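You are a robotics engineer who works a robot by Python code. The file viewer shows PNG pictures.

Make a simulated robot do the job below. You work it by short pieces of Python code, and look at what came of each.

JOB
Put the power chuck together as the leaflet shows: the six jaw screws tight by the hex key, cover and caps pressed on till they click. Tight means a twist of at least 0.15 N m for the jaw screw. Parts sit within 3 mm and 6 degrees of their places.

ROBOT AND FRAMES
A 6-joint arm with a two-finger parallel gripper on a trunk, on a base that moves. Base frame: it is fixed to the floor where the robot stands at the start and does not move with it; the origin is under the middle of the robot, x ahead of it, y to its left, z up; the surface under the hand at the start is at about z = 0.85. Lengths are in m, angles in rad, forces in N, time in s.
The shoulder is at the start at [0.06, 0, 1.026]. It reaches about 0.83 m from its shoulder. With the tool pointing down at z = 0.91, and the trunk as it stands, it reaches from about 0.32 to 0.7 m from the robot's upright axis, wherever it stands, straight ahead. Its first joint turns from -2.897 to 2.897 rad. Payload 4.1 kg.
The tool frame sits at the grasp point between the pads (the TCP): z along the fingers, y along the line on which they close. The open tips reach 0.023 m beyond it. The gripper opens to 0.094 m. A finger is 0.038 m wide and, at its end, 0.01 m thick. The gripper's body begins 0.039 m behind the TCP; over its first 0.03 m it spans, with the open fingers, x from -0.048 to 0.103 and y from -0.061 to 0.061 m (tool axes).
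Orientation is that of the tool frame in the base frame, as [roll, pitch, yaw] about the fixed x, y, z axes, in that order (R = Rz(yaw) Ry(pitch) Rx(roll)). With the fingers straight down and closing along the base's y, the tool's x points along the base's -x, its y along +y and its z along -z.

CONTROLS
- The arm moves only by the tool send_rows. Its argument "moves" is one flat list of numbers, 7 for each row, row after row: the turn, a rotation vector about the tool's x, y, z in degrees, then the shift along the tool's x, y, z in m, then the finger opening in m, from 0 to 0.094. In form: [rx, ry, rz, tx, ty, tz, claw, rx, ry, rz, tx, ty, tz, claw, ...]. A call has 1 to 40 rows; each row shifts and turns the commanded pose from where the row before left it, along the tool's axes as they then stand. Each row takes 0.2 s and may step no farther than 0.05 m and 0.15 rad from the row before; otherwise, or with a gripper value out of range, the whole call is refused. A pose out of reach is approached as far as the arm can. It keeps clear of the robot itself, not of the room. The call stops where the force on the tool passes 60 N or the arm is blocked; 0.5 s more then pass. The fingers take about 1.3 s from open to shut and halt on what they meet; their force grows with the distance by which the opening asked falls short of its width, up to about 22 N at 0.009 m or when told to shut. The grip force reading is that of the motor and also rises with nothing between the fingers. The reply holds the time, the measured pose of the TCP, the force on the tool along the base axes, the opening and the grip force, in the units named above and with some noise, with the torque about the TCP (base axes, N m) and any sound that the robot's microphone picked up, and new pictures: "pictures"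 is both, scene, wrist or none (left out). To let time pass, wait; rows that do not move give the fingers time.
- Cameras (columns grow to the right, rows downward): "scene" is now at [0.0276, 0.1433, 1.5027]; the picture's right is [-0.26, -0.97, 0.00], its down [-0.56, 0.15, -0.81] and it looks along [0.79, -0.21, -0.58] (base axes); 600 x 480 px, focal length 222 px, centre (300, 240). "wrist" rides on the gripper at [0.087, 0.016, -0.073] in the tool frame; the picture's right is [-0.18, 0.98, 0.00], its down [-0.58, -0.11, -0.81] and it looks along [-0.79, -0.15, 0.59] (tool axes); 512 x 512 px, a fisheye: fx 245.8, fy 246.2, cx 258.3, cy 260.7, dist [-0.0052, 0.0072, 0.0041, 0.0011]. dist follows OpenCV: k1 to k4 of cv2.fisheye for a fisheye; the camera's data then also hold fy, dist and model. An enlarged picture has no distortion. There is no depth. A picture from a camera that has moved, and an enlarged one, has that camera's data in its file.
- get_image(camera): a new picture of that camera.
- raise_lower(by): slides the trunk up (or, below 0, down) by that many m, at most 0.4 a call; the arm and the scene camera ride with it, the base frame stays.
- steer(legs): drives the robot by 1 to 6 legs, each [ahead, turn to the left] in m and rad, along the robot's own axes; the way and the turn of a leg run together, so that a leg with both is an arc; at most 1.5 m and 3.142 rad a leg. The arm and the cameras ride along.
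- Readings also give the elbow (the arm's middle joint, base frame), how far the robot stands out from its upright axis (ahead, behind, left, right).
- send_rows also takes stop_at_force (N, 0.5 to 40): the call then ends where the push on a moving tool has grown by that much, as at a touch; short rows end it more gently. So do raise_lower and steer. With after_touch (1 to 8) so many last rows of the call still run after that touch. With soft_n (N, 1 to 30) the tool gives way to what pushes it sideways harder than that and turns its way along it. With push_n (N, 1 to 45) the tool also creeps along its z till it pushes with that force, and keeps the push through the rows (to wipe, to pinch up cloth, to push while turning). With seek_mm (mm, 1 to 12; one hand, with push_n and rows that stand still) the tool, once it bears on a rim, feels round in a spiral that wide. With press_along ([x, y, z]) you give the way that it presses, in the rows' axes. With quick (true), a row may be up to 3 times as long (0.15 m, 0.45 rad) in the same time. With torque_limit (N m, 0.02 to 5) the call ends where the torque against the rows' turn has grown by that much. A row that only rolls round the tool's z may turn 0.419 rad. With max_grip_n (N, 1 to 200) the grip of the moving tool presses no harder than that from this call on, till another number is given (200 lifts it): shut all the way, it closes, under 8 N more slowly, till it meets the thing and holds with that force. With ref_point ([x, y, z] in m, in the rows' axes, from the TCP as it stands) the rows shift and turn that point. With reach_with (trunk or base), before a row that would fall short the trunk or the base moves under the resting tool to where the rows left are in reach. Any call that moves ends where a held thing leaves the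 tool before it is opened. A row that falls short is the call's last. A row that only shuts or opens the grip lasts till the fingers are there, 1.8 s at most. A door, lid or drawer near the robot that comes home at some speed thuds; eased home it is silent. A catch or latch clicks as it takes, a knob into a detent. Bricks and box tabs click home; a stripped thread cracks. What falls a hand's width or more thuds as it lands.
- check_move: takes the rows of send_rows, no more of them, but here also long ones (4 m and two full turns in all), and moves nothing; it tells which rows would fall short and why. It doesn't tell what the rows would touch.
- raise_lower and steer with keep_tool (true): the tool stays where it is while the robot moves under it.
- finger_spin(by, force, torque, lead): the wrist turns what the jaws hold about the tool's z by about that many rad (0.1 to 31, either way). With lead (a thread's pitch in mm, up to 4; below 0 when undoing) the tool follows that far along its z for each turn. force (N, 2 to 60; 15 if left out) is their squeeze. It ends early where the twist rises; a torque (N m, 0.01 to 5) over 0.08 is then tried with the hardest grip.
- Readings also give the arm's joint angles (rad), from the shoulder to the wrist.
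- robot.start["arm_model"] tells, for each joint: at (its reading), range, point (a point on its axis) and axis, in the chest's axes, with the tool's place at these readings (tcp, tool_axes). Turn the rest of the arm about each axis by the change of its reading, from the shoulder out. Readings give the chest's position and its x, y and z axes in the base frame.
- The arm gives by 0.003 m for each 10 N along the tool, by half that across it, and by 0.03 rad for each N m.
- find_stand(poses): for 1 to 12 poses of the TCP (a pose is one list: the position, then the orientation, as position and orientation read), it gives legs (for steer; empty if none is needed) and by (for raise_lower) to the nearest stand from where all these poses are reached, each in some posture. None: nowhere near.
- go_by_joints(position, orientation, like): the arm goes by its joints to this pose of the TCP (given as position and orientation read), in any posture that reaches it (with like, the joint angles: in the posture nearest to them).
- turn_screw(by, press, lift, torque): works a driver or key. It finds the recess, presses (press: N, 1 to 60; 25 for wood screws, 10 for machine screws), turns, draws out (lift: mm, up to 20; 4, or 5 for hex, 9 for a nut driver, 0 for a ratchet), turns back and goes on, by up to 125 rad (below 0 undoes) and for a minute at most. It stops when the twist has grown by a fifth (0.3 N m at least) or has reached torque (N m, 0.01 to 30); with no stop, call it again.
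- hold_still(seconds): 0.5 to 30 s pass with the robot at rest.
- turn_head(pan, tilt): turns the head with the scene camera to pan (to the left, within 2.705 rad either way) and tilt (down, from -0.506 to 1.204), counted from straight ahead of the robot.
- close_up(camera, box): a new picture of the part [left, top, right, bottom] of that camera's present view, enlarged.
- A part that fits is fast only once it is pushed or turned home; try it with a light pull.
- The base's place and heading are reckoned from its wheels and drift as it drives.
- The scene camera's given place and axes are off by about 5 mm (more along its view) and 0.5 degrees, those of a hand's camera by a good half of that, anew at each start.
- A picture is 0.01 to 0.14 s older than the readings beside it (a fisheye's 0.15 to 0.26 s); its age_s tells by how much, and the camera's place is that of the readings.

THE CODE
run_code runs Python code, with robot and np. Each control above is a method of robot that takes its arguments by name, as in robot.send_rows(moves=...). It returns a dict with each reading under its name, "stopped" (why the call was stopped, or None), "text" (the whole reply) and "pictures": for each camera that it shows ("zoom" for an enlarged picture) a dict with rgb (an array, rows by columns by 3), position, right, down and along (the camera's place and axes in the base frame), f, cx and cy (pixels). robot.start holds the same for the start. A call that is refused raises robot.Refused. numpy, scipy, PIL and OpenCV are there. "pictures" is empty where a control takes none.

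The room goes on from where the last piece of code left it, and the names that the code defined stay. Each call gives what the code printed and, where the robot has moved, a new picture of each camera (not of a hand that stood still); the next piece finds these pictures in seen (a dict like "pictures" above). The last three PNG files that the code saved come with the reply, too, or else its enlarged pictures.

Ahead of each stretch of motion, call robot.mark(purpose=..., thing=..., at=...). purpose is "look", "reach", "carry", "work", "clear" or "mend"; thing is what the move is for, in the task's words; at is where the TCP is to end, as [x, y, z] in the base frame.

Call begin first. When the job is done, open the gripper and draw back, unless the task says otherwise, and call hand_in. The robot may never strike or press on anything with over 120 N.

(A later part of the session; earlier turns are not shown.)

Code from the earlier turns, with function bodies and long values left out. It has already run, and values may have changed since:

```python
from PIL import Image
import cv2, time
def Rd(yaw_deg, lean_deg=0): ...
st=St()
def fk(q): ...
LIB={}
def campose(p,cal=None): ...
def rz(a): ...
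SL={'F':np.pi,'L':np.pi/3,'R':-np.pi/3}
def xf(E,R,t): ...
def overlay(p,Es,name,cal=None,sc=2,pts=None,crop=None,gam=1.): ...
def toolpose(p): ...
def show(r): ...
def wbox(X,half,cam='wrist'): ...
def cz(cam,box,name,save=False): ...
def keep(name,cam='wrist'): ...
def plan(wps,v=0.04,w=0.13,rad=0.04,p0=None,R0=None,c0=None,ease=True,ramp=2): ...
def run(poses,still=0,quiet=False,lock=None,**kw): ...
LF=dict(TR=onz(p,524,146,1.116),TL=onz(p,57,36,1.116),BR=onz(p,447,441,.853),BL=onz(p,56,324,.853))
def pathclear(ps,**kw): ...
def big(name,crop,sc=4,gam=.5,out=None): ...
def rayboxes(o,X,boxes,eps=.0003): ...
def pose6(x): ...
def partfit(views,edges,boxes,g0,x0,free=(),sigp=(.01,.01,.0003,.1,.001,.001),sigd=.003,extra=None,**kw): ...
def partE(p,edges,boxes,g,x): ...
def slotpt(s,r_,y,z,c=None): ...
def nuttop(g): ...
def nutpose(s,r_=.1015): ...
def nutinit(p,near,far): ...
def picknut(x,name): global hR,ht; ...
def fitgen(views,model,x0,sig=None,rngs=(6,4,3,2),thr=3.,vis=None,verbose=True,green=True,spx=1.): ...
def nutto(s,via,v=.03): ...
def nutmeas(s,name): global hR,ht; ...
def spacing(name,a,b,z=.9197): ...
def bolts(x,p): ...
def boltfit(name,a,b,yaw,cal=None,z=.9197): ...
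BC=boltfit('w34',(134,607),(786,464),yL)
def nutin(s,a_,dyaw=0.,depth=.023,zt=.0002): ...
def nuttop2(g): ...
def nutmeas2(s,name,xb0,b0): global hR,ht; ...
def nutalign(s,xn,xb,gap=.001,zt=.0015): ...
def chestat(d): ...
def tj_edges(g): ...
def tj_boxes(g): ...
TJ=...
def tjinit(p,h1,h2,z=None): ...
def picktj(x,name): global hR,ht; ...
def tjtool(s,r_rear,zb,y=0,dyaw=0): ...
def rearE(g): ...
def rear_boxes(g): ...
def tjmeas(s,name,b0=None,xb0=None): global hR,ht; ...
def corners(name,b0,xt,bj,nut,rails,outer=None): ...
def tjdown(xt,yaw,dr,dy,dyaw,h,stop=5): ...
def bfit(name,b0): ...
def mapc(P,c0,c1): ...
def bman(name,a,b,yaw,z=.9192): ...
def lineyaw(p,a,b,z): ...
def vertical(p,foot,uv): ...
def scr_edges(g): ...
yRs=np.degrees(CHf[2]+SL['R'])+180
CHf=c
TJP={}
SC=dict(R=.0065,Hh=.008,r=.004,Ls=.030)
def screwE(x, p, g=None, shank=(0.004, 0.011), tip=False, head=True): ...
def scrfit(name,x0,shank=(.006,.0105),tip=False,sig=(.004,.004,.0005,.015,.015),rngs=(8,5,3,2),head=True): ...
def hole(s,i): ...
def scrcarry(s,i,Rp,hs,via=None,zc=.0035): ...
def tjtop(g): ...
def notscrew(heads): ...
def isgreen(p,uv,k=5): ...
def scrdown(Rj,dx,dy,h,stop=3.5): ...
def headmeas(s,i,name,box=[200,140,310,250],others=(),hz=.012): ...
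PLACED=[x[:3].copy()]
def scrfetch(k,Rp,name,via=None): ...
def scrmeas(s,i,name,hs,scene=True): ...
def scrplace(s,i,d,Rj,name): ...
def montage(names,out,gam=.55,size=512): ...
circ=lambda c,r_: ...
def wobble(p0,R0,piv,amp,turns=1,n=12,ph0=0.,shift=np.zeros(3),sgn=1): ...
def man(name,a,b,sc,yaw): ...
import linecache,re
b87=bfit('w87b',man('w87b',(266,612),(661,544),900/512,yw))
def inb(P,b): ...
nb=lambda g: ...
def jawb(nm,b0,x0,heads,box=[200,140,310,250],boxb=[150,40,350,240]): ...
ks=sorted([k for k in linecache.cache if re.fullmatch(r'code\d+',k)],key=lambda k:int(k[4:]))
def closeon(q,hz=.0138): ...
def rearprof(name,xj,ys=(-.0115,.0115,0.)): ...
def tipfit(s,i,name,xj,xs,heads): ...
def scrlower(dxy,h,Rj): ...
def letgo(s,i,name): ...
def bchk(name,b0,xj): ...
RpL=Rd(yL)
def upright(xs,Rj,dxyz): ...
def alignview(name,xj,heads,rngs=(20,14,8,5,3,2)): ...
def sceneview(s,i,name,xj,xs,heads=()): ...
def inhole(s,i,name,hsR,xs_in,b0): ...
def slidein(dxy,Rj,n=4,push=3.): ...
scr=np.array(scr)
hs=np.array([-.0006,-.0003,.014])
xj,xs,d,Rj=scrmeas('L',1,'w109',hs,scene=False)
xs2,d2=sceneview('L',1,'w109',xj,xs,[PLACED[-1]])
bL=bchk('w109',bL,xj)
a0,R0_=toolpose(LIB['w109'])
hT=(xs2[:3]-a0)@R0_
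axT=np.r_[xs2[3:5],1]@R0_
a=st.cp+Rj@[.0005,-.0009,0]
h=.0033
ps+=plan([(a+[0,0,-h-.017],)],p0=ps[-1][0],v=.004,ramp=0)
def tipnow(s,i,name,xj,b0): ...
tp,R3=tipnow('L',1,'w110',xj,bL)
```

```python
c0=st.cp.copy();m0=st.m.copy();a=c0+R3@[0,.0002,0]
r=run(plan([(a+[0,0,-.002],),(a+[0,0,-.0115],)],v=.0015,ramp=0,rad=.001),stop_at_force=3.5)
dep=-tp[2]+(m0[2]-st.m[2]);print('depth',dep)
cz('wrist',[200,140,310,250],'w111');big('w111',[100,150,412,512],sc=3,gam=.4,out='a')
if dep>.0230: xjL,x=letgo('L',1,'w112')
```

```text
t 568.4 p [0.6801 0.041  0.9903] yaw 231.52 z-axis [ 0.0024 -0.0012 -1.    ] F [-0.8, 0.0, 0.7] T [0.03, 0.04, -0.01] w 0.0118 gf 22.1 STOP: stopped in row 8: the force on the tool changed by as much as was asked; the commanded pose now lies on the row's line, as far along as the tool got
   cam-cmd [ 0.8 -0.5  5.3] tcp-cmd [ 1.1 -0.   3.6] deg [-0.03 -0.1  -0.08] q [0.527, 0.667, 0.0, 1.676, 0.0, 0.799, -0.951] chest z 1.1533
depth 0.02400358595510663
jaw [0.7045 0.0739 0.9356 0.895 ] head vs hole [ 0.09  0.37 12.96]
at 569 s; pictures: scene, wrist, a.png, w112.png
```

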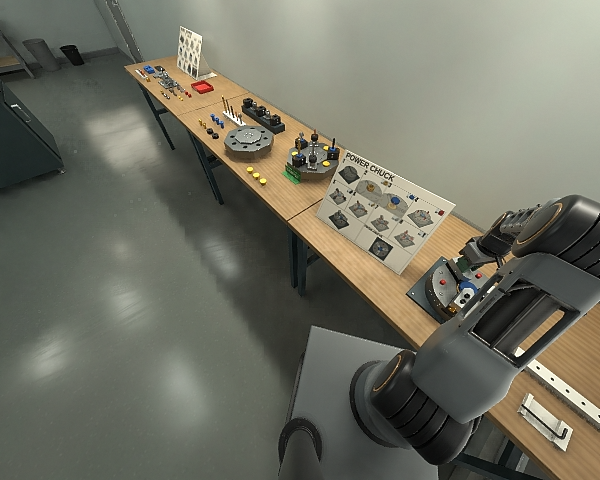

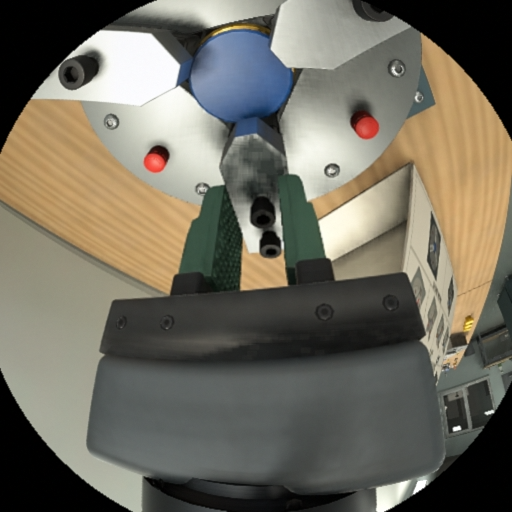

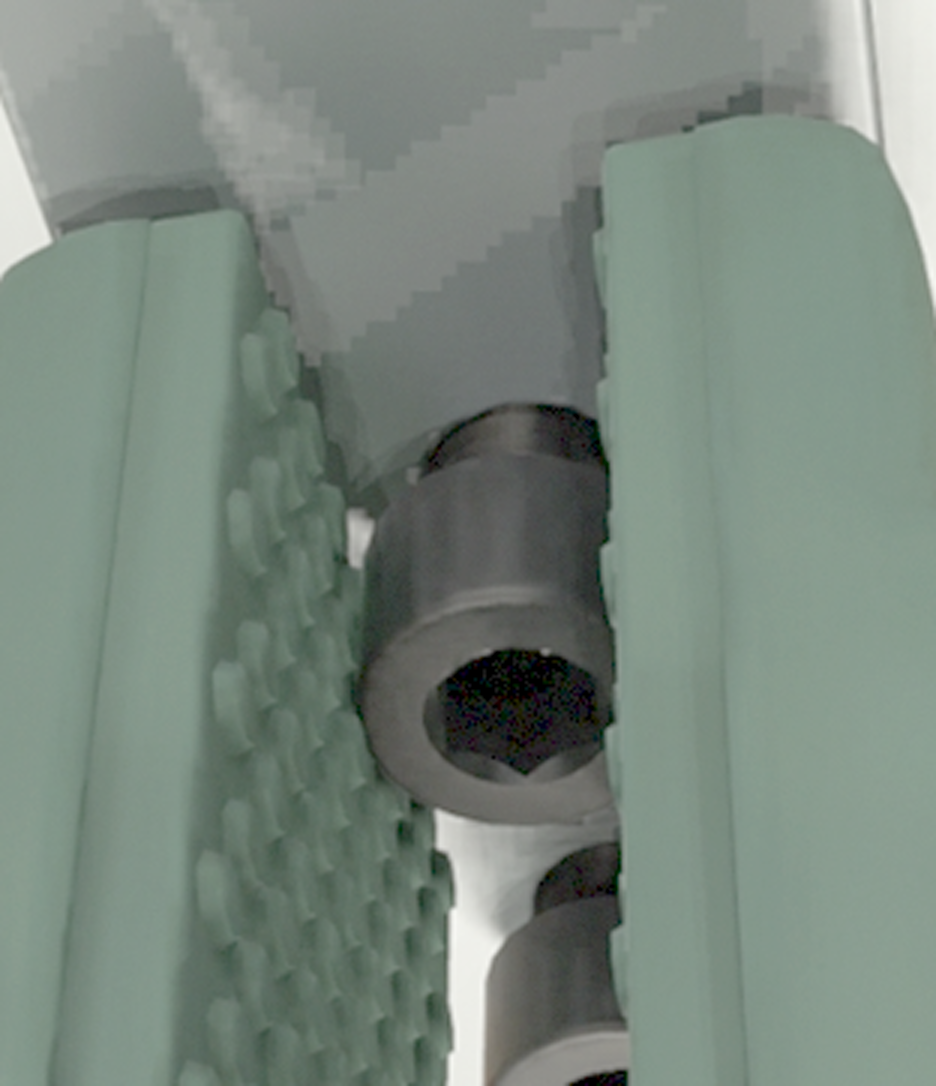

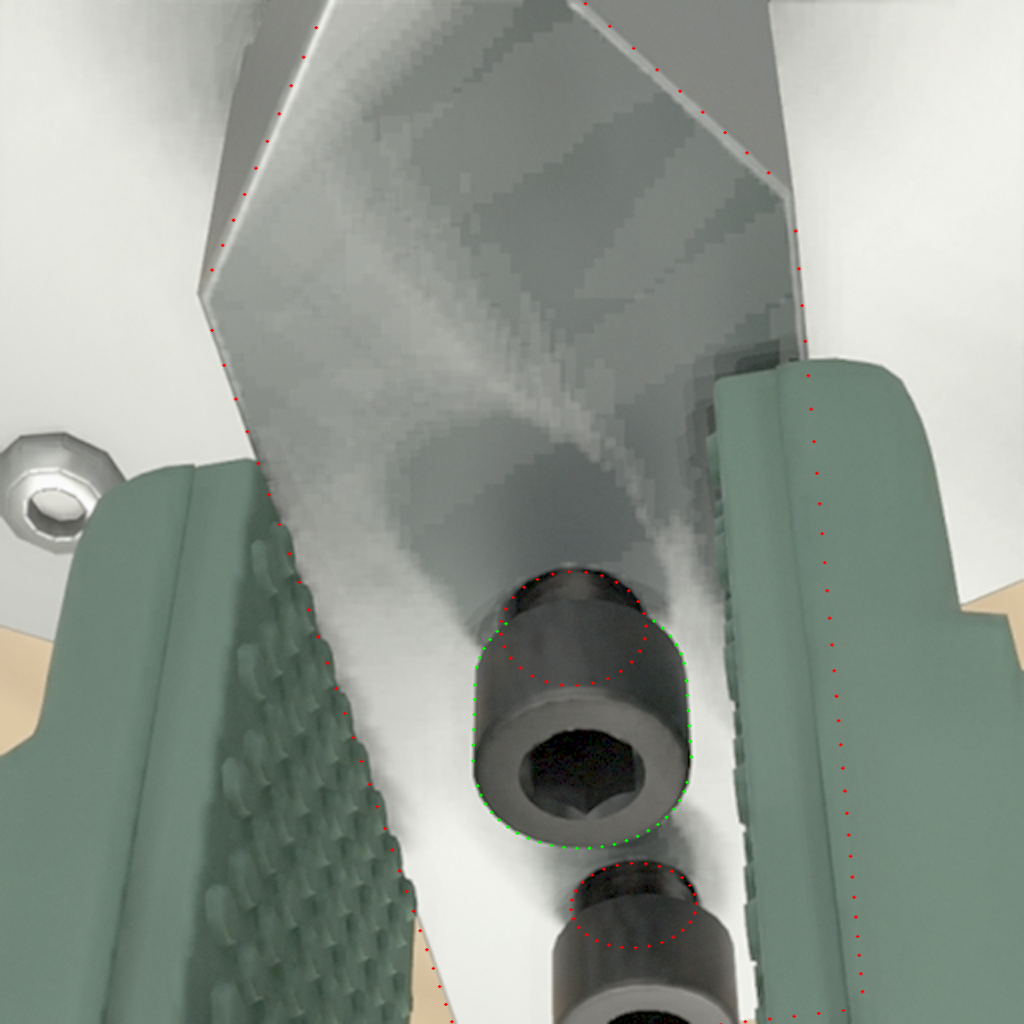

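```python
def allbolts(x,p):
    E=[]
    for s in 'FLR':
        E.append(xf(np.vstack([circ([x[4],k*.0473,0],.0059,24) for k in (1,-1)]),rz(x[3]+SL[s]),x[:3]))
    return np.vstack(E)
def scenejaws(name,heads):
    p=LIB[name]
    def vis(x,p,E):
        m=np.ones(len(E),bool);o=campose(p)[0]
        for s in 'FLR':
            R_,t_=pose6(TJP[s]);m&=~rayboxes((o-t_)@R_,(E[:,:3]-t_)@R_,[([-.083,-.018,-.02],[.002,.018,.03])])
        return m
    c=fitgen([name],allbolts,np.r_[CHf[:2],.9193,CHf[2],.0745],sig=(.004,.004,.0001,.02,.001),rngs=(8,5,3,2),thr=2,vis=vis)
    out={}
    for s in 'FLR':
        x0=TJP[s].copy();x0[2]=.9193+.0452-TJ['H']
        xx,_=partfit([name],tjtop,tj_boxes,TJ,x0,rngs=(10,6,4,3,2),sigp=(.004,.004,.0001,.03,.001,.001),thr=2,extra=notscrew(heads),verbose=False);out[s]=xx
        print(s,'rear',np.round(((xx[:3]-c[:3])@rz(c[3]+SL[s]))[:2]*1e3,2),'yaw %.2f'%np.degrees((xx[3]-c[3]-SL[s]+np.pi)%(2*np.pi)-np.pi))
    overlay(p,[allbolts(c,p)]+[partE(p,tjtop,tj_boxes,TJ,out[s]) for s in 'FLR'],'a',sc=3,crop=(100,60,560,440));return c,out
print(np.round(PLACED,4))
c,out=scenejaws('s27',PLACED[:2]);c,out=scenejaws('s28',PLACED[:5])
```

```text
[[ 0.6747 -0.0869  0.9765]
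 [ 0.6649 -0.0657  0.9769]
 [ 0.5821  0.0022  0.976 ]
 [ 0.5571  0.0062  0.9762]
 [ 0.6963  0.0616  0.9777]
 [ 0.6788  0.0424  0.9765]]
fit [ 0.6442 -0.0078  0.9193 -0.1484  0.0746] [104] med px 0.47
F rear [103.4   0.2] yaw 0.35
L rear [100.74   2.15] yaw 0.14
R rear [103.31  -1.76] yaw 0.22
fit [ 0.6443 -0.0078  0.9193 -0.1489  0.0746] [104] med px 0.47
F rear [103.43  -0.06] yaw 0.35
L rear [100.71   1.3 ] yaw -0.27
R rear [103.31  -1.73] yaw 0.21
at 569 s; pictures: a.png
```

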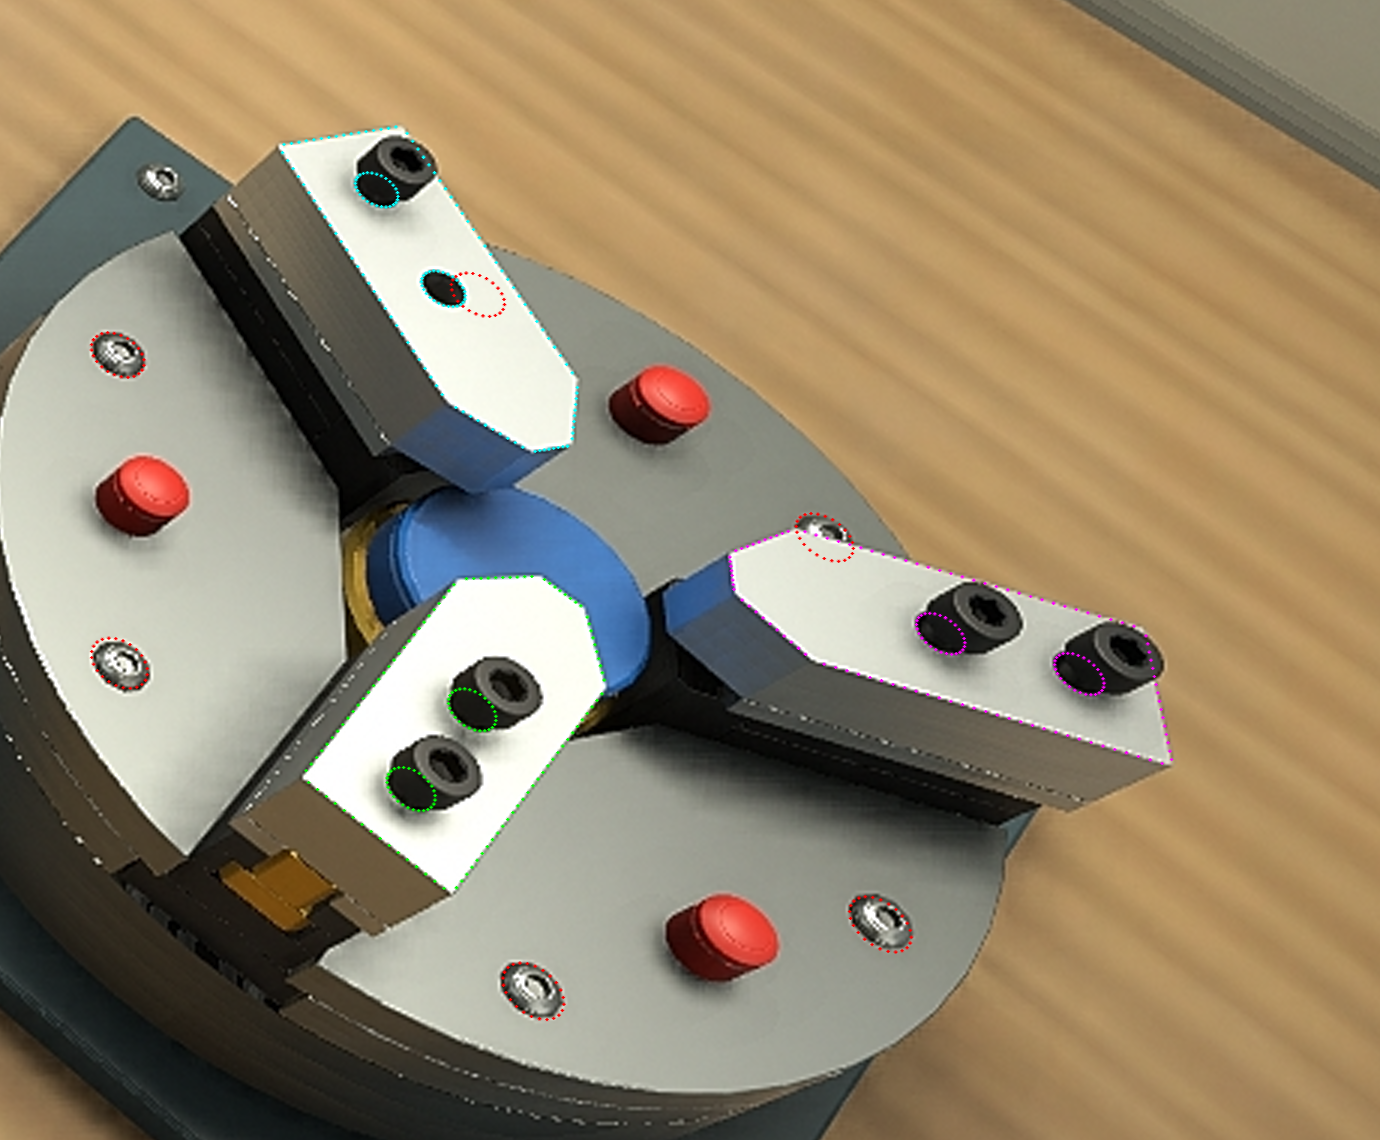

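```python
cz('scene',wbox(np.array([.445,-.29,.865]),36,'scene'),'s29key')
montage(['w101key','w108key','s29key'],'a',size=600,gam=.7)
montage(['w79key','w44key','w79hole'],'b',size=600,gam=.7)
```

```text
at 569 s; pictures: a.png, b.png
```

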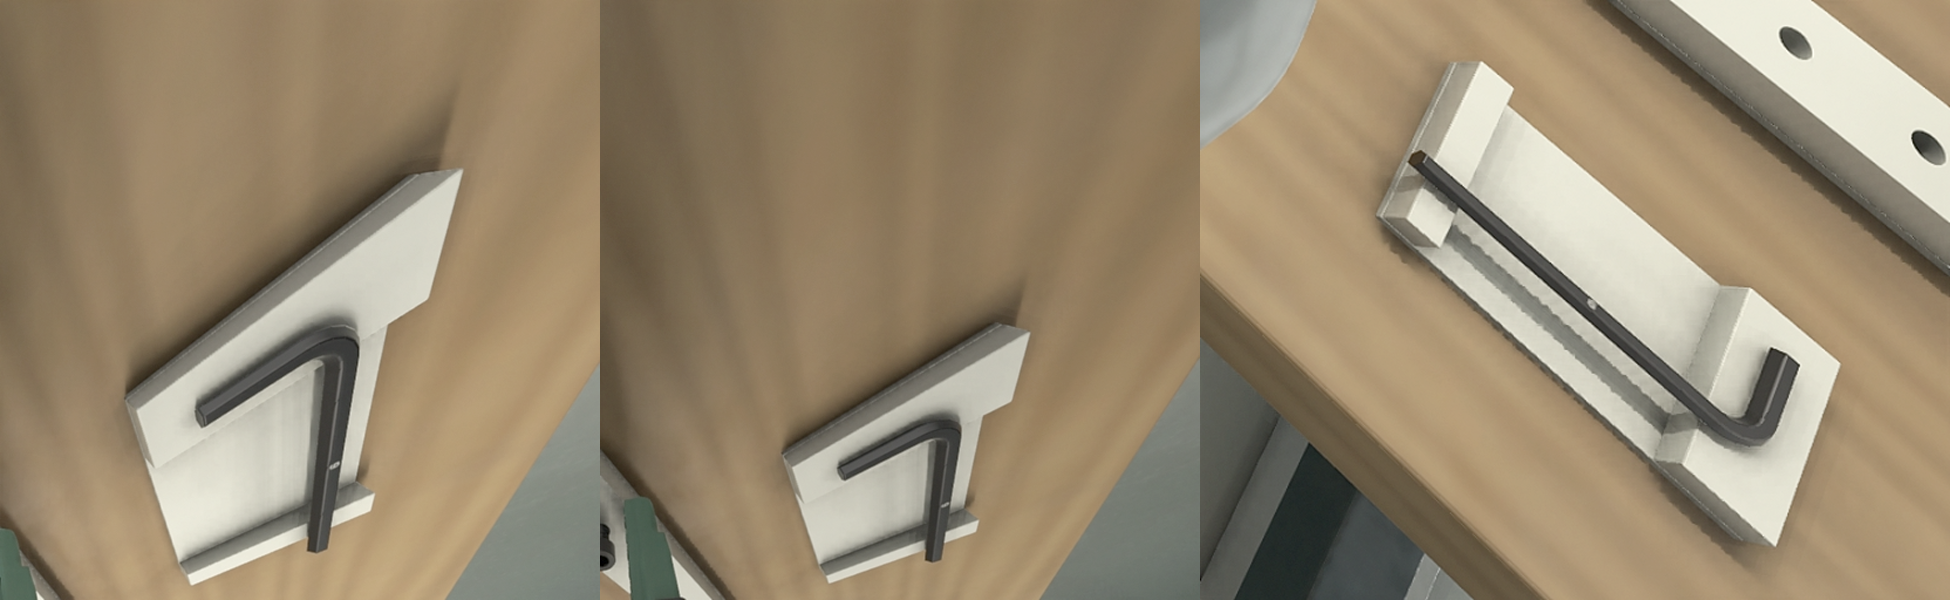

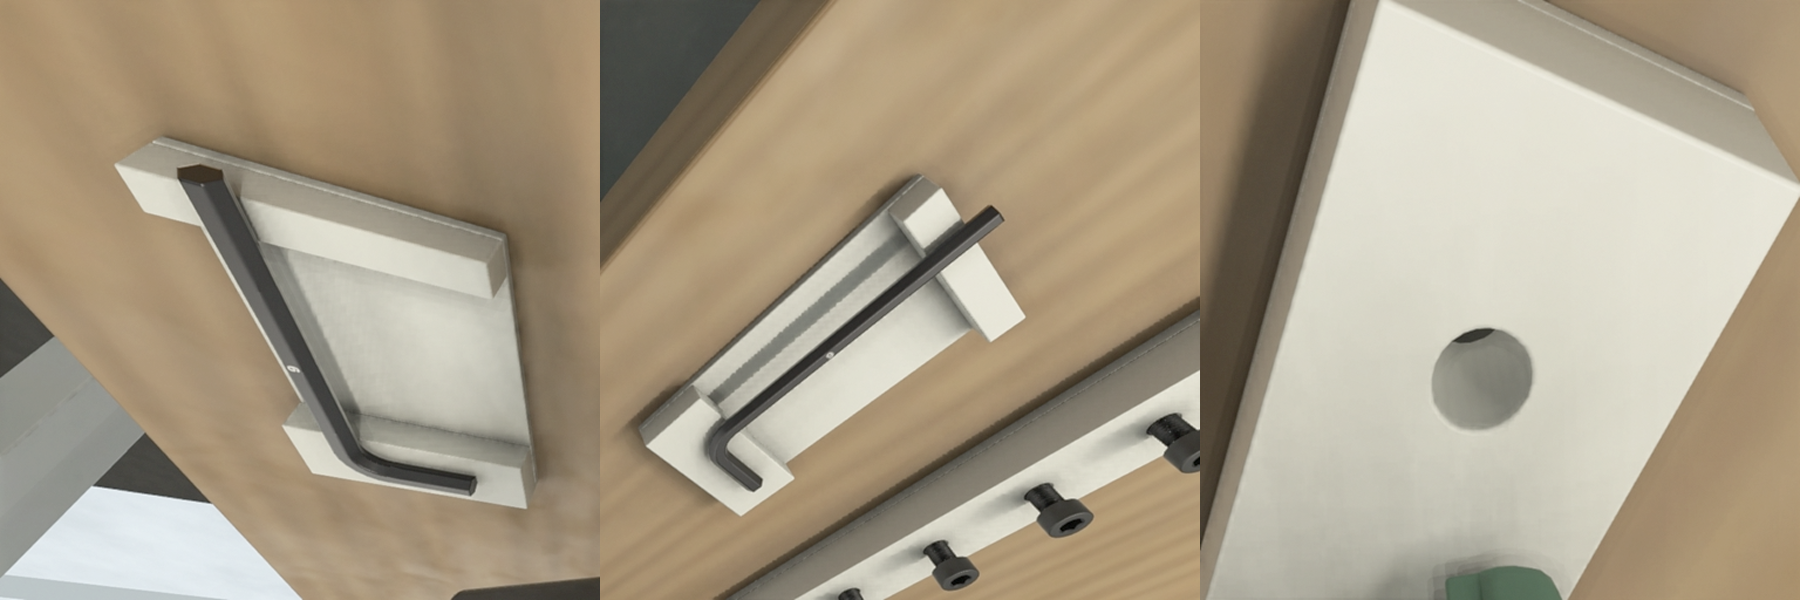

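```python
montage(['above2','above'],'a',size=900,gam=.8)
for k in ks:
    pass
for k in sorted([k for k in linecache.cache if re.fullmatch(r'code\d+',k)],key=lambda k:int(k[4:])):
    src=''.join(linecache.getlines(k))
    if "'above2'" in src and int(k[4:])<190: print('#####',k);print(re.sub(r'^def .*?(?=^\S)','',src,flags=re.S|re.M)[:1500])
print(LF)
```

```text
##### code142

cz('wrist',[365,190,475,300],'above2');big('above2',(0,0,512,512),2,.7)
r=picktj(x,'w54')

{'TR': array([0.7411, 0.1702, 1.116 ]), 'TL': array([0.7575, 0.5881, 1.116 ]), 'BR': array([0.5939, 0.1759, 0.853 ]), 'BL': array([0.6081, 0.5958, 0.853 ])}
at 569 s; pictures: none, as the robot has not moved
```

```python
montage(['above2','above'],'a',size=900,gam=.8)
print(LIB['above2']['position'],LIB['above']['position'])
montage(['final','w27'],'b',size=800,gam=.8)
```

```text
[0.5438 0.4466 0.9942] [0.295  0.3271 1.603 ]
at 569 s; pictures: b.png
```

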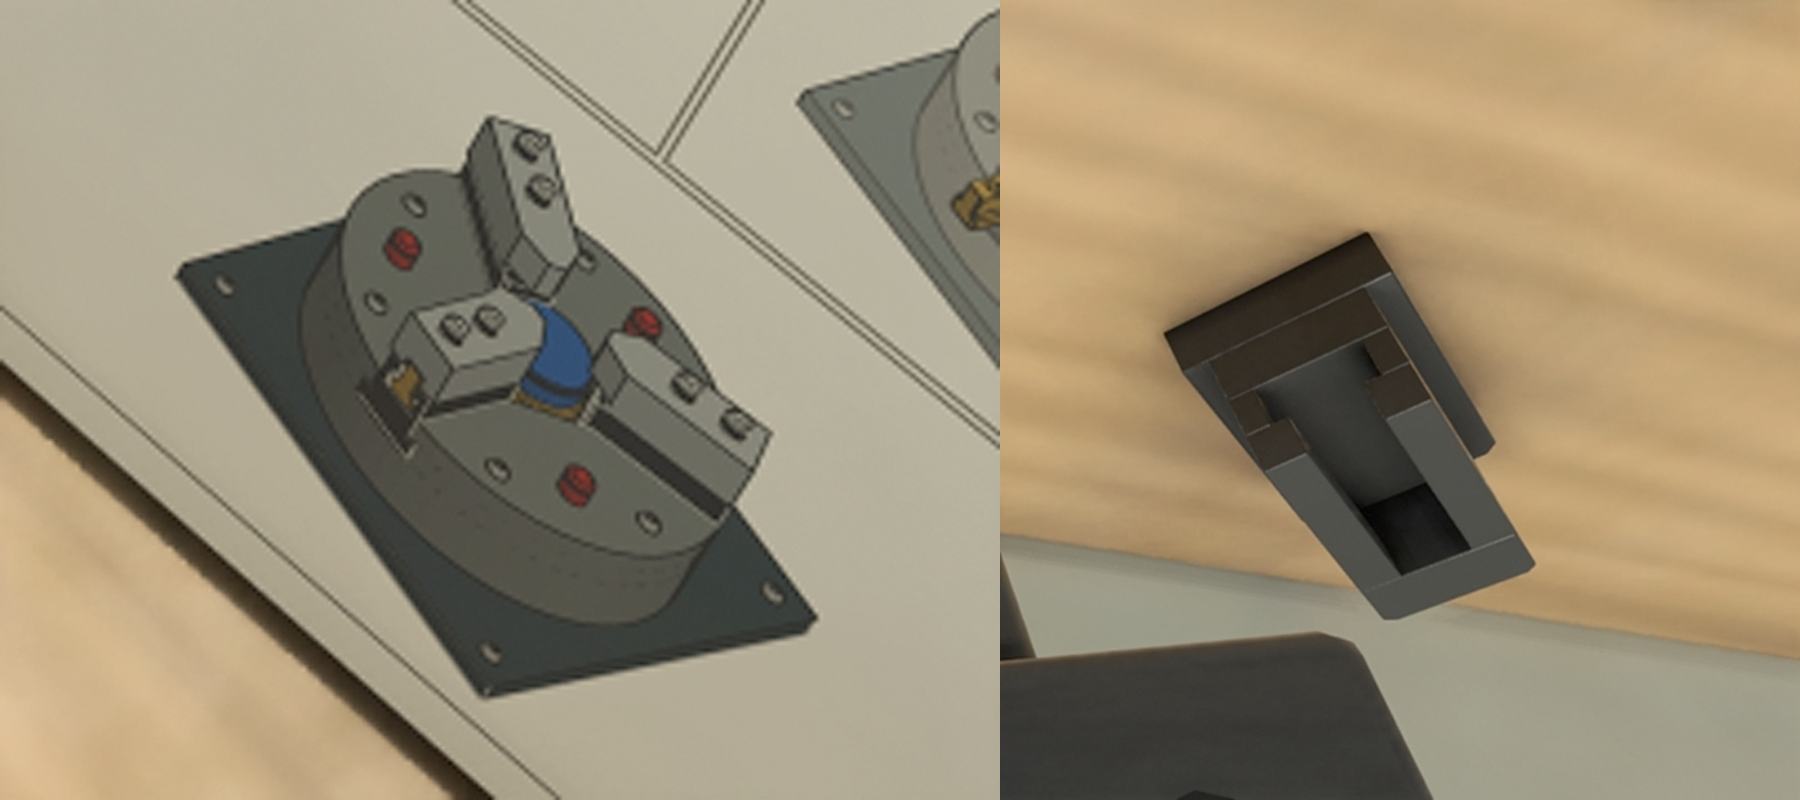

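```python
montage(['above2','above'],'c',size=900,gam=.8)
```

```text
at 569 s; pictures: none, as the robot has not moved
```

```python
import os;print(os.getcwd(),os.path.getsize('c.png'))
big('above2',(0,0,512,512),2,.75,out='d');big('above',(0,0,600,480),2,.85,out='e')
```

```text
/workdir/runs/start0 1531470
at 569 s; pictures: d.png, e.png
```

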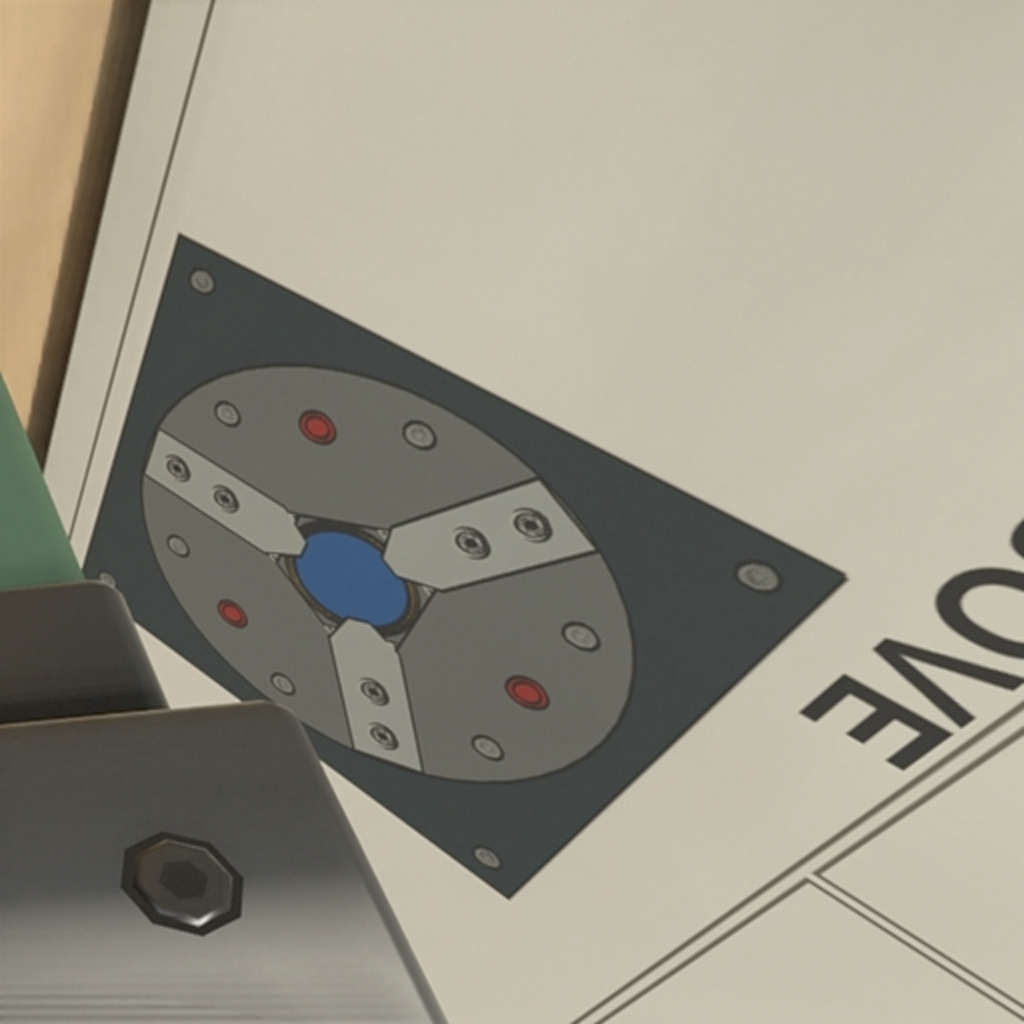

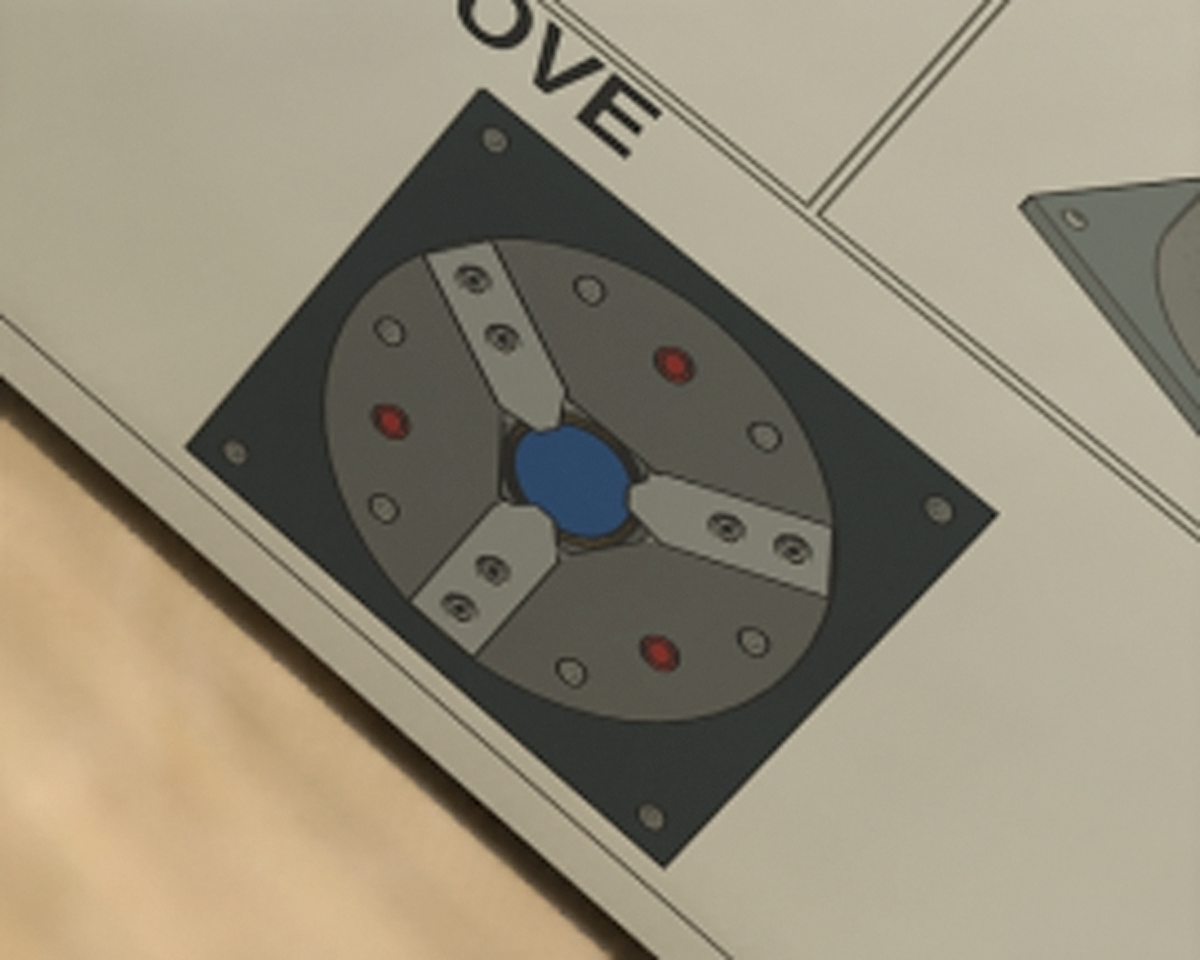

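```python
im=LIB['above2']['rgb'];G_=cv2.cvtColor(im,cv2.COLOR_RGB2GRAY).astype(np.float32)
bpx=np.array([(228,413),(419,434),(581,636),(488,747),(283,683),(178,545)])/2
# slots at 0,120,240 deg; order goes clockwise in the picture
def bp(a,k): return rz(np.radians(a))[:2,:2]@[74.5,k*47.3]
bw=np.array([bp(0,1),bp(120,-1),bp(120,1),bp(240,-1),bp(240,1),bp(0,-1)])
S=5.;C=600
for it in range(3):
    Hm,_=cv2.findHomography((bw*S+C).astype(np.float64),bpx-.5)
    W=cv2.warpPerspective(G_,Hm,(1200,1200),flags=cv2.WARP_INVERSE_MAP|cv2.INTER_CUBIC)
    def centre(c,rad):
        best=None
        yy,xx=np.mgrid[-rad:rad+1,-rad:rad+1];m=(xx**2+yy**2<=rad**2)
        def cost(q):
            A=cv2.remap(W,(q[0]+xx).astype(np.float32),(q[1]+yy).astype(np.float32),cv2.INTER_CUBIC);return float((((A-A[::-1,::-1])**2)[m]).mean())
        from scipy.optimize import minimize
        return minimize(cost,c,method='Nelder-Mead',options=dict(initial_simplex=np.array([c,c+[2,0],c+[0,2]]),xatol=.05)).x
    cs=np.array([centre(b_*S+C,38) for b_ in bw]);res_=(cs-C)/S-bw
    bpx=cv2.perspectiveTransform(cs[None],Hm)[0]+.5
print('bolt residual mm',np.round(res_,2).tolist())
for a_ in (0,120,240):
    R2=rz(np.radians(a_))[:2,:2];print(a_,[np.round(((centre(R2@[r_,0]*S+C,36)-C)/S)@R2,2) for r_ in (88,62)])
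Wc=cv2.warpPerspective(im,Hm,(1200,1200),flags=cv2.WARP_INVERSE_MAP|cv2.INTER_CUBIC)
for a_ in (0,120,240):
    R2=rz(np.radians(a_))[:2,:2]
    for u,v in (tjtop(TJ)[:,:2]*1e3+[101.4,0])@R2.T*S+C: cv2.circle(Wc,(int(u),int(v)),1,(255,0,0),-1)
Image.fromarray(Wc).save('a.png')
```

```text
bolt residual mm [[-0.3, -0.52], [0.7, 1.79], [8.6, -10.06], [1.61, 0.26], [4.68, -5.84], [0.09, 0.49]]
0 [array([87.84,  3.86]), array([61.97, -0.2 ])]
120 [array([86.44, -5.57]), array([63.54,  6.48])]
240 [array([84.85, 10.22]), array([61.91, -3.52])]
at 569 s; pictures: a.png
```

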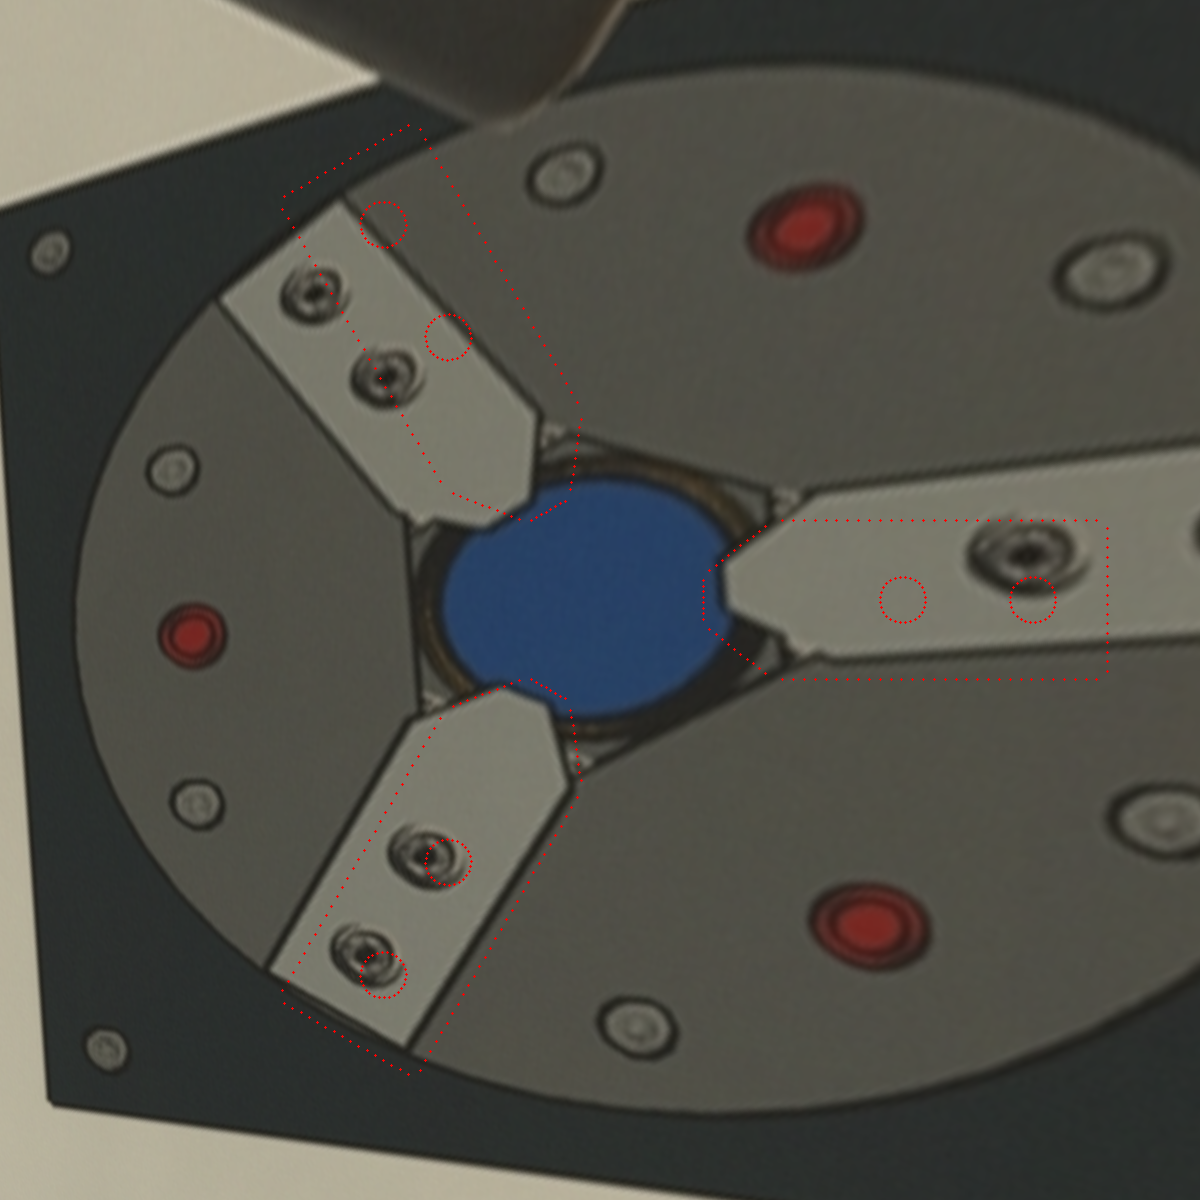

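```python
bpx=np.array([(228,413),(419,434),(581,636),(488,747),(283,683),(178,545)])/2
def ringc(W,c,rr,sg=-1):
    t=np.linspace(0,2*np.pi,72,endpoint=False);best=(1e9,None)
    Wb=cv2.GaussianBlur(W,(0,0),1.5)
    for dx in np.arange(-10,10.1,.5):
        for dy in np.arange(-10,10.1,.5):
            v=cv2.remap(Wb,(c[0]+dx+rr*np.cos(t)).astype(np.float32)[None],(c[1]+dy+rr*np.sin(t)).astype(np.float32)[None],cv2.INTER_LINEAR).mean()
            if v<best[0]: best=(v,np.array([c[0]+dx,c[1]+dy]))
    return best[1]
for it in range(2):
    Hm,_=cv2.findHomography((bw*S+C).astype(np.float64),bpx-.5)
    W=cv2.warpPerspective(G_,Hm,(1200,1200),flags=cv2.WARP_INVERSE_MAP|cv2.INTER_CUBIC)
    cs=np.array([ringc(W,b_*S+C,29) for b_ in bw]);res_=(cs-C)/S-bw
    bpx=cv2.perspectiveTransform(cs[None],Hm)[0]+.5
print('bolt residual mm',np.round(res_,2).tolist())
for a_ in (0,120,240):
    R2=rz(np.radians(a_))[:2,:2];print(a_,[np.round(((ringc(W,R2@[r_,0]*S+C,3)-C)/S)@R2,2) for r_ in (88,62)])
Wc=cv2.warpPerspective(im,Hm,(1200,1200),flags=cv2.WARP_INVERSE_MAP|cv2.INTER_CUBIC)
for a_ in (0,120,240):
    R2=rz(np.radians(a_))[:2,:2]
    for u,v in (tjtop(TJ)[:,:2]*1e3+[101.4,0])@R2.T*S+C: cv2.circle(Wc,(int(u),int(v)),1,(255,0,0),-1)
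Image.fromarray(Wc).save('a.png')
```

```text
bolt residual mm [[0.3, -0.7], [-0.3, 0.0], [0.1, 0.6], [0.1, -0.9], [-0.5, 0.1], [0.1, 1.0]]
0 [array([88.2,  0.2]), array([62.2,  0.1])]
120 [array([87.87, -0.62]), array([62.72,  0.05])]
240 [array([88.4 ,  0.11]), array([62.07,  0.27])]
at 569 s; pictures: a.png
```

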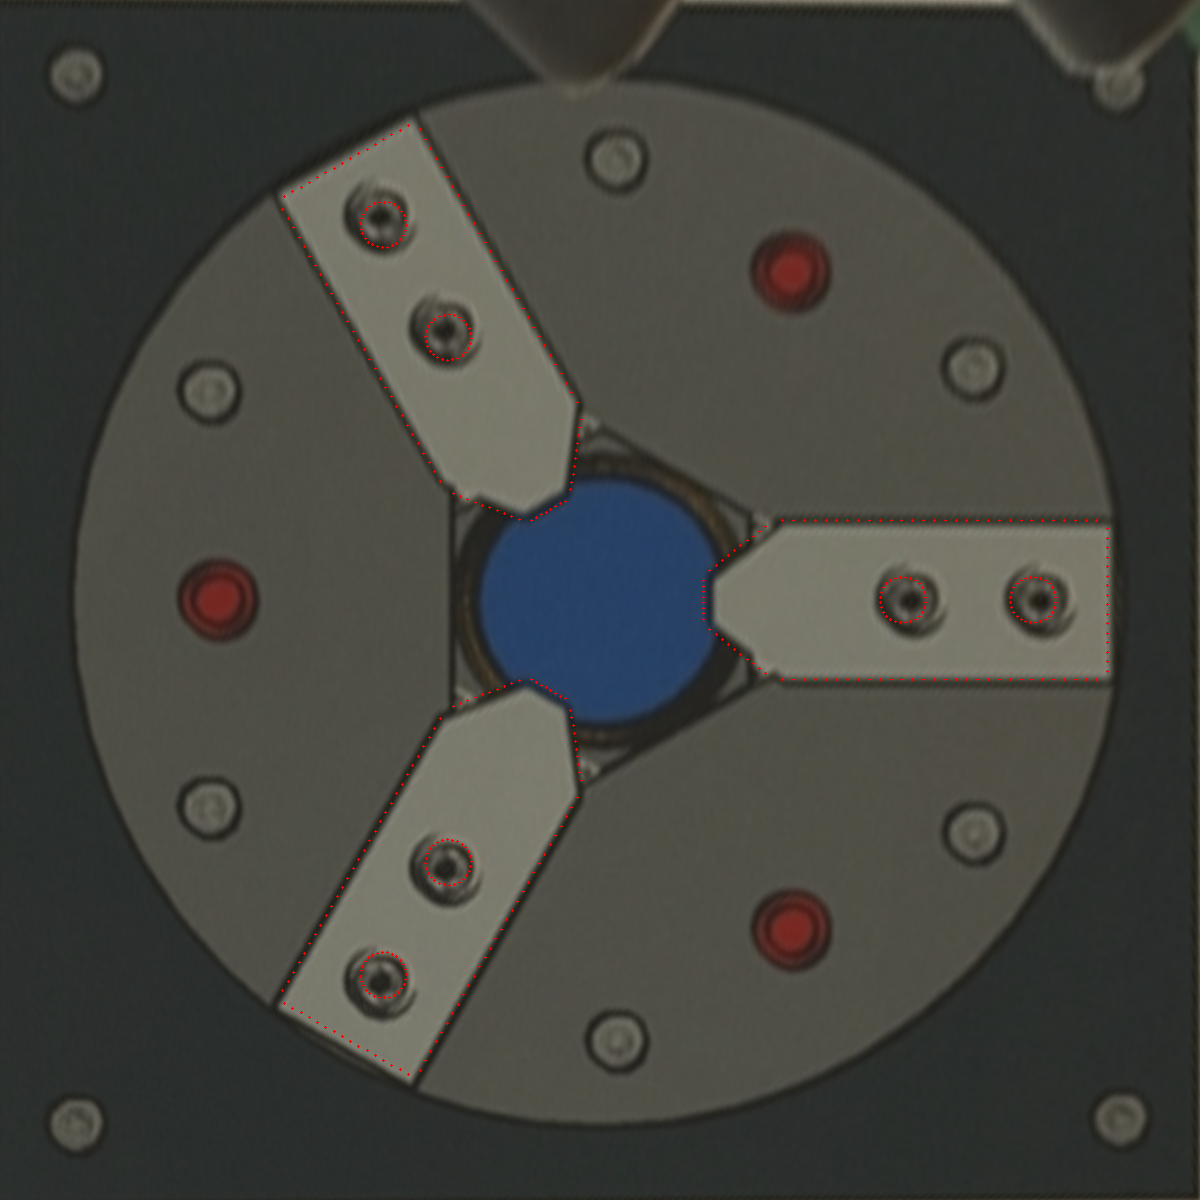

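```python
RpR=Rd(yRs);p0=st.cp.copy()
T1=slotpt('R',.129,-.0005,.9675)
ps=plan([(p0+[0,0,.036],RpL,.024),(slotpt('R',.10,0,1.026),Rd(yRs+12),.012),(slotpt('R',.131,-.0005,1.012),RpR,.01),(slotpt('R',.131,-.0005,.99),RpR,.01)],v=.03,w=.14,rad=.02,ramp=1)[:-1]
ps+=plan([(T1,RpR,.01)],p0=ps[-1][0],R0=ps[-1][1],c0=.01,v=.012,ramp=1)
def fingerpts(p,R,c):
    g=np.array([[x_,k*(c/2+y_),z_] for x_ in np.linspace(-.019,.019,7) for k in (1,-1) for y_ in (0,.005,.01) for z_ in (.0235,.015,.005)]);return p+g@R.T
worst=1
for p,R,c_ in ps[2:]:
    G_=fingerpts(p,R,c_)
    for Q in PLACED:
        dd=np.hypot(np.maximum(0,np.linalg.norm((G_-Q)[:,:2],axis=1)-.0065),np.maximum(0,G_[:,2]-Q[2]));worst=min(worst,dd.min())
print(len(ps),worst);pathclear(ps);assert worst>.003
robot.mark(purpose='mend',thing='top jaw',at=list(slotpt('R',.121,-.0005,.9675)))
r=run(ps,still=3)
cz('wrist',[170,60,340,230],'w114');cz('wrist',[120,0,380,260],'w114b');montage(['w114','w114b'],'a',size=800,gam=.7)
```

```text
22 0.01867357139668075
min clearance (0.076, 'hand') ik err 0.0 end q [0.85 0.83 0.   1.45 0.   0.86 0.82]
t 574.5 p [ 0.6916 -0.1283  0.9674] yaw 111.29 z-axis [-0.0042 -0.0018 -1.    ] F [1.0, -0.1, -0.2] T [-0.01, -0.03, 0.0] w 0.0107 gf 0.1  
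   > mean force: [0.41, 0.0, 0.03]
   cam-cmd [ 1.2 -2.7  0.2] tcp-cmd [ 0.7 -0.3 -0.7] deg [-0.1   0.24 -0.34] q [0.848, 0.838, 0.0, 1.438, -0.002, 0.867, 0.826] chest z 1.1533
at 575 s; pictures: scene, wrist, a.png
```

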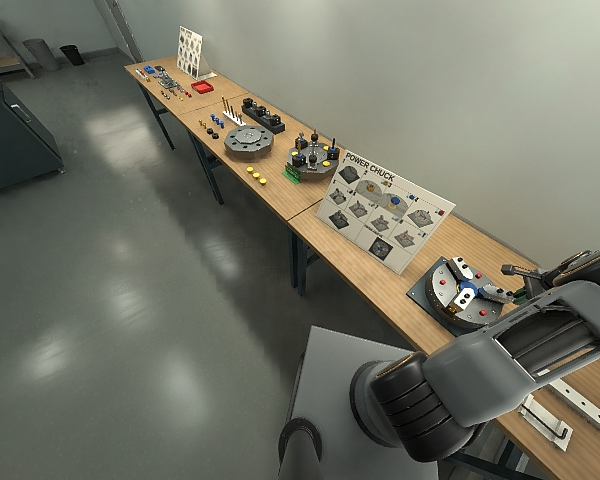

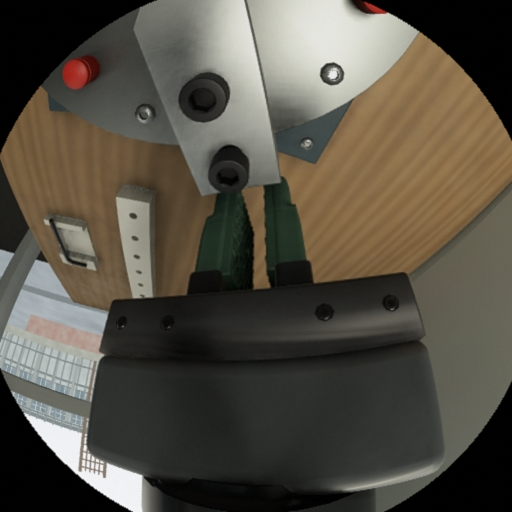

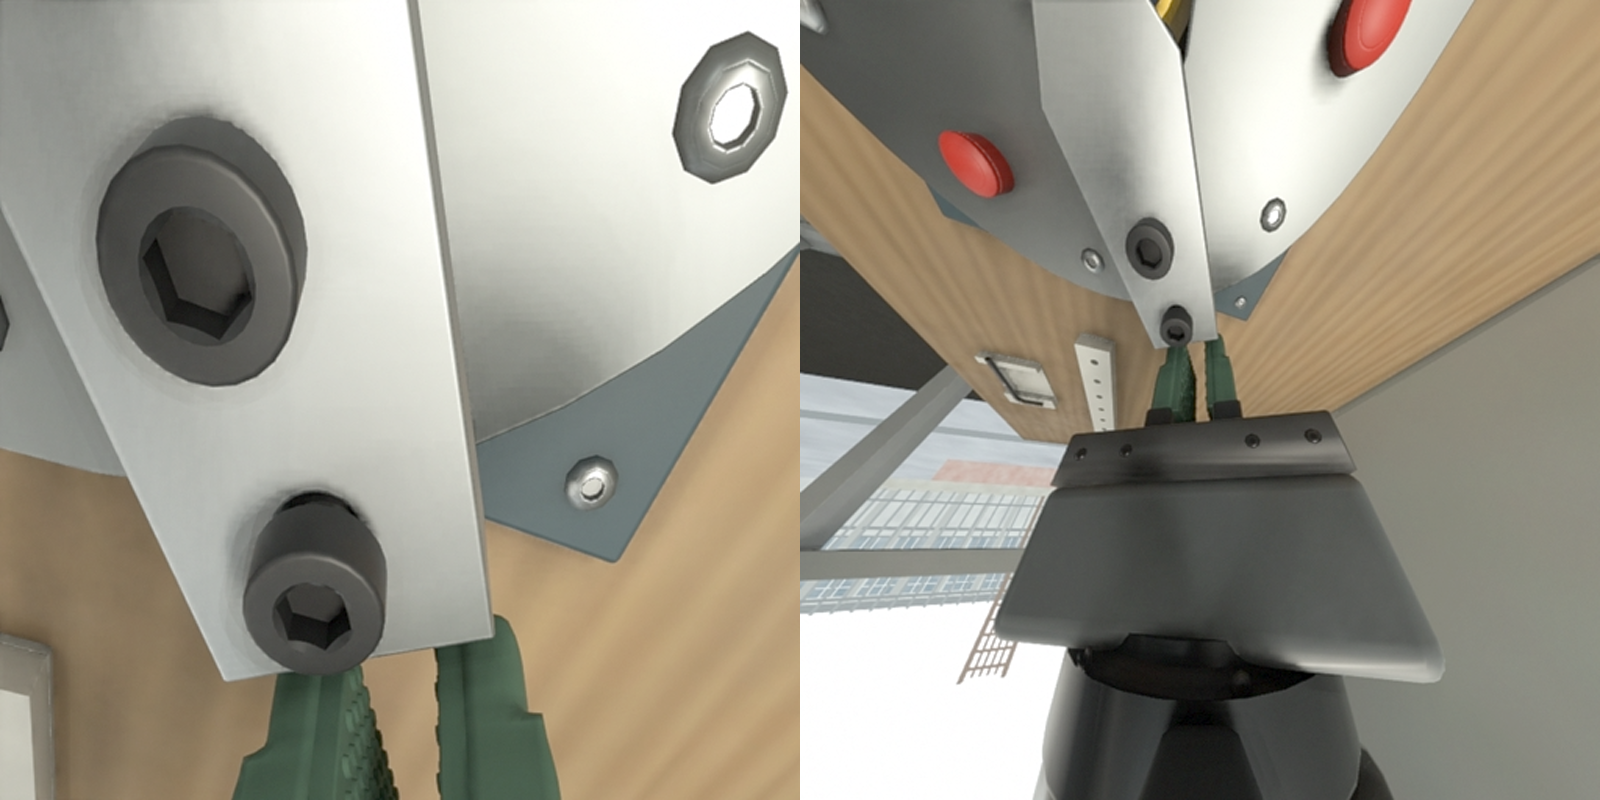

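```python
def jawnow(s,name,b0,x0,box=[110,20,370,230],boxz=[170,60,340,230]):
    cz('wrist',boxz,name);cz('wrist',box,name+'b');b=bfit(name+'b',b0)
    x0=np.array(x0);x0[2]=b[2]+.0452-TJ['H']
    x,_=partfit([name,name+'b'],tjtop,tj_boxes,TJ,x0,rngs=(14,10,6,4,2),sigp=(.004,.004,.0004,.03,.001,.001),thr=1.5,extra=notscrew(PLACED),verbose=False)
    R_,t_=pose6(x);a_,Ra=toolpose(LIB[name]);print(name,'jaw yaw %.2f'%np.degrees(x[3]-b[3]),[np.round(inb(t_+R_@[TJ[k],0,TJ['H']],b)*1e3,2) for k in ('x1','x2')],'rear in tool',np.round((t_-a_)@Ra*1e3,2))
    p=LIB[name+'b'];overlay(p,[partE(p,tjtop,tj_boxes,TJ,x),bolts(np.r_[b,BC[4],.0059],p)],'a',sc=2);return b,x
bR,xR=jawnow('R','w114',b87,TJP['R'])
cz('wrist',[30,195,120,285],'w114key');cz('wrist',[100,175,190,305],'w114rack')
```

```text
fit [ 0.6689 -0.0751  0.9186 -1.1943  0.0473  0.0058] [75] med px 0.04
w114 jaw yaw -0.12 [array([14.86, -0.68, 45.25]), array([-11.19,  -0.63,  45.25])] rear in tool [28.26 -2.24 31.44]
at 575 s; pictures: a.png
```

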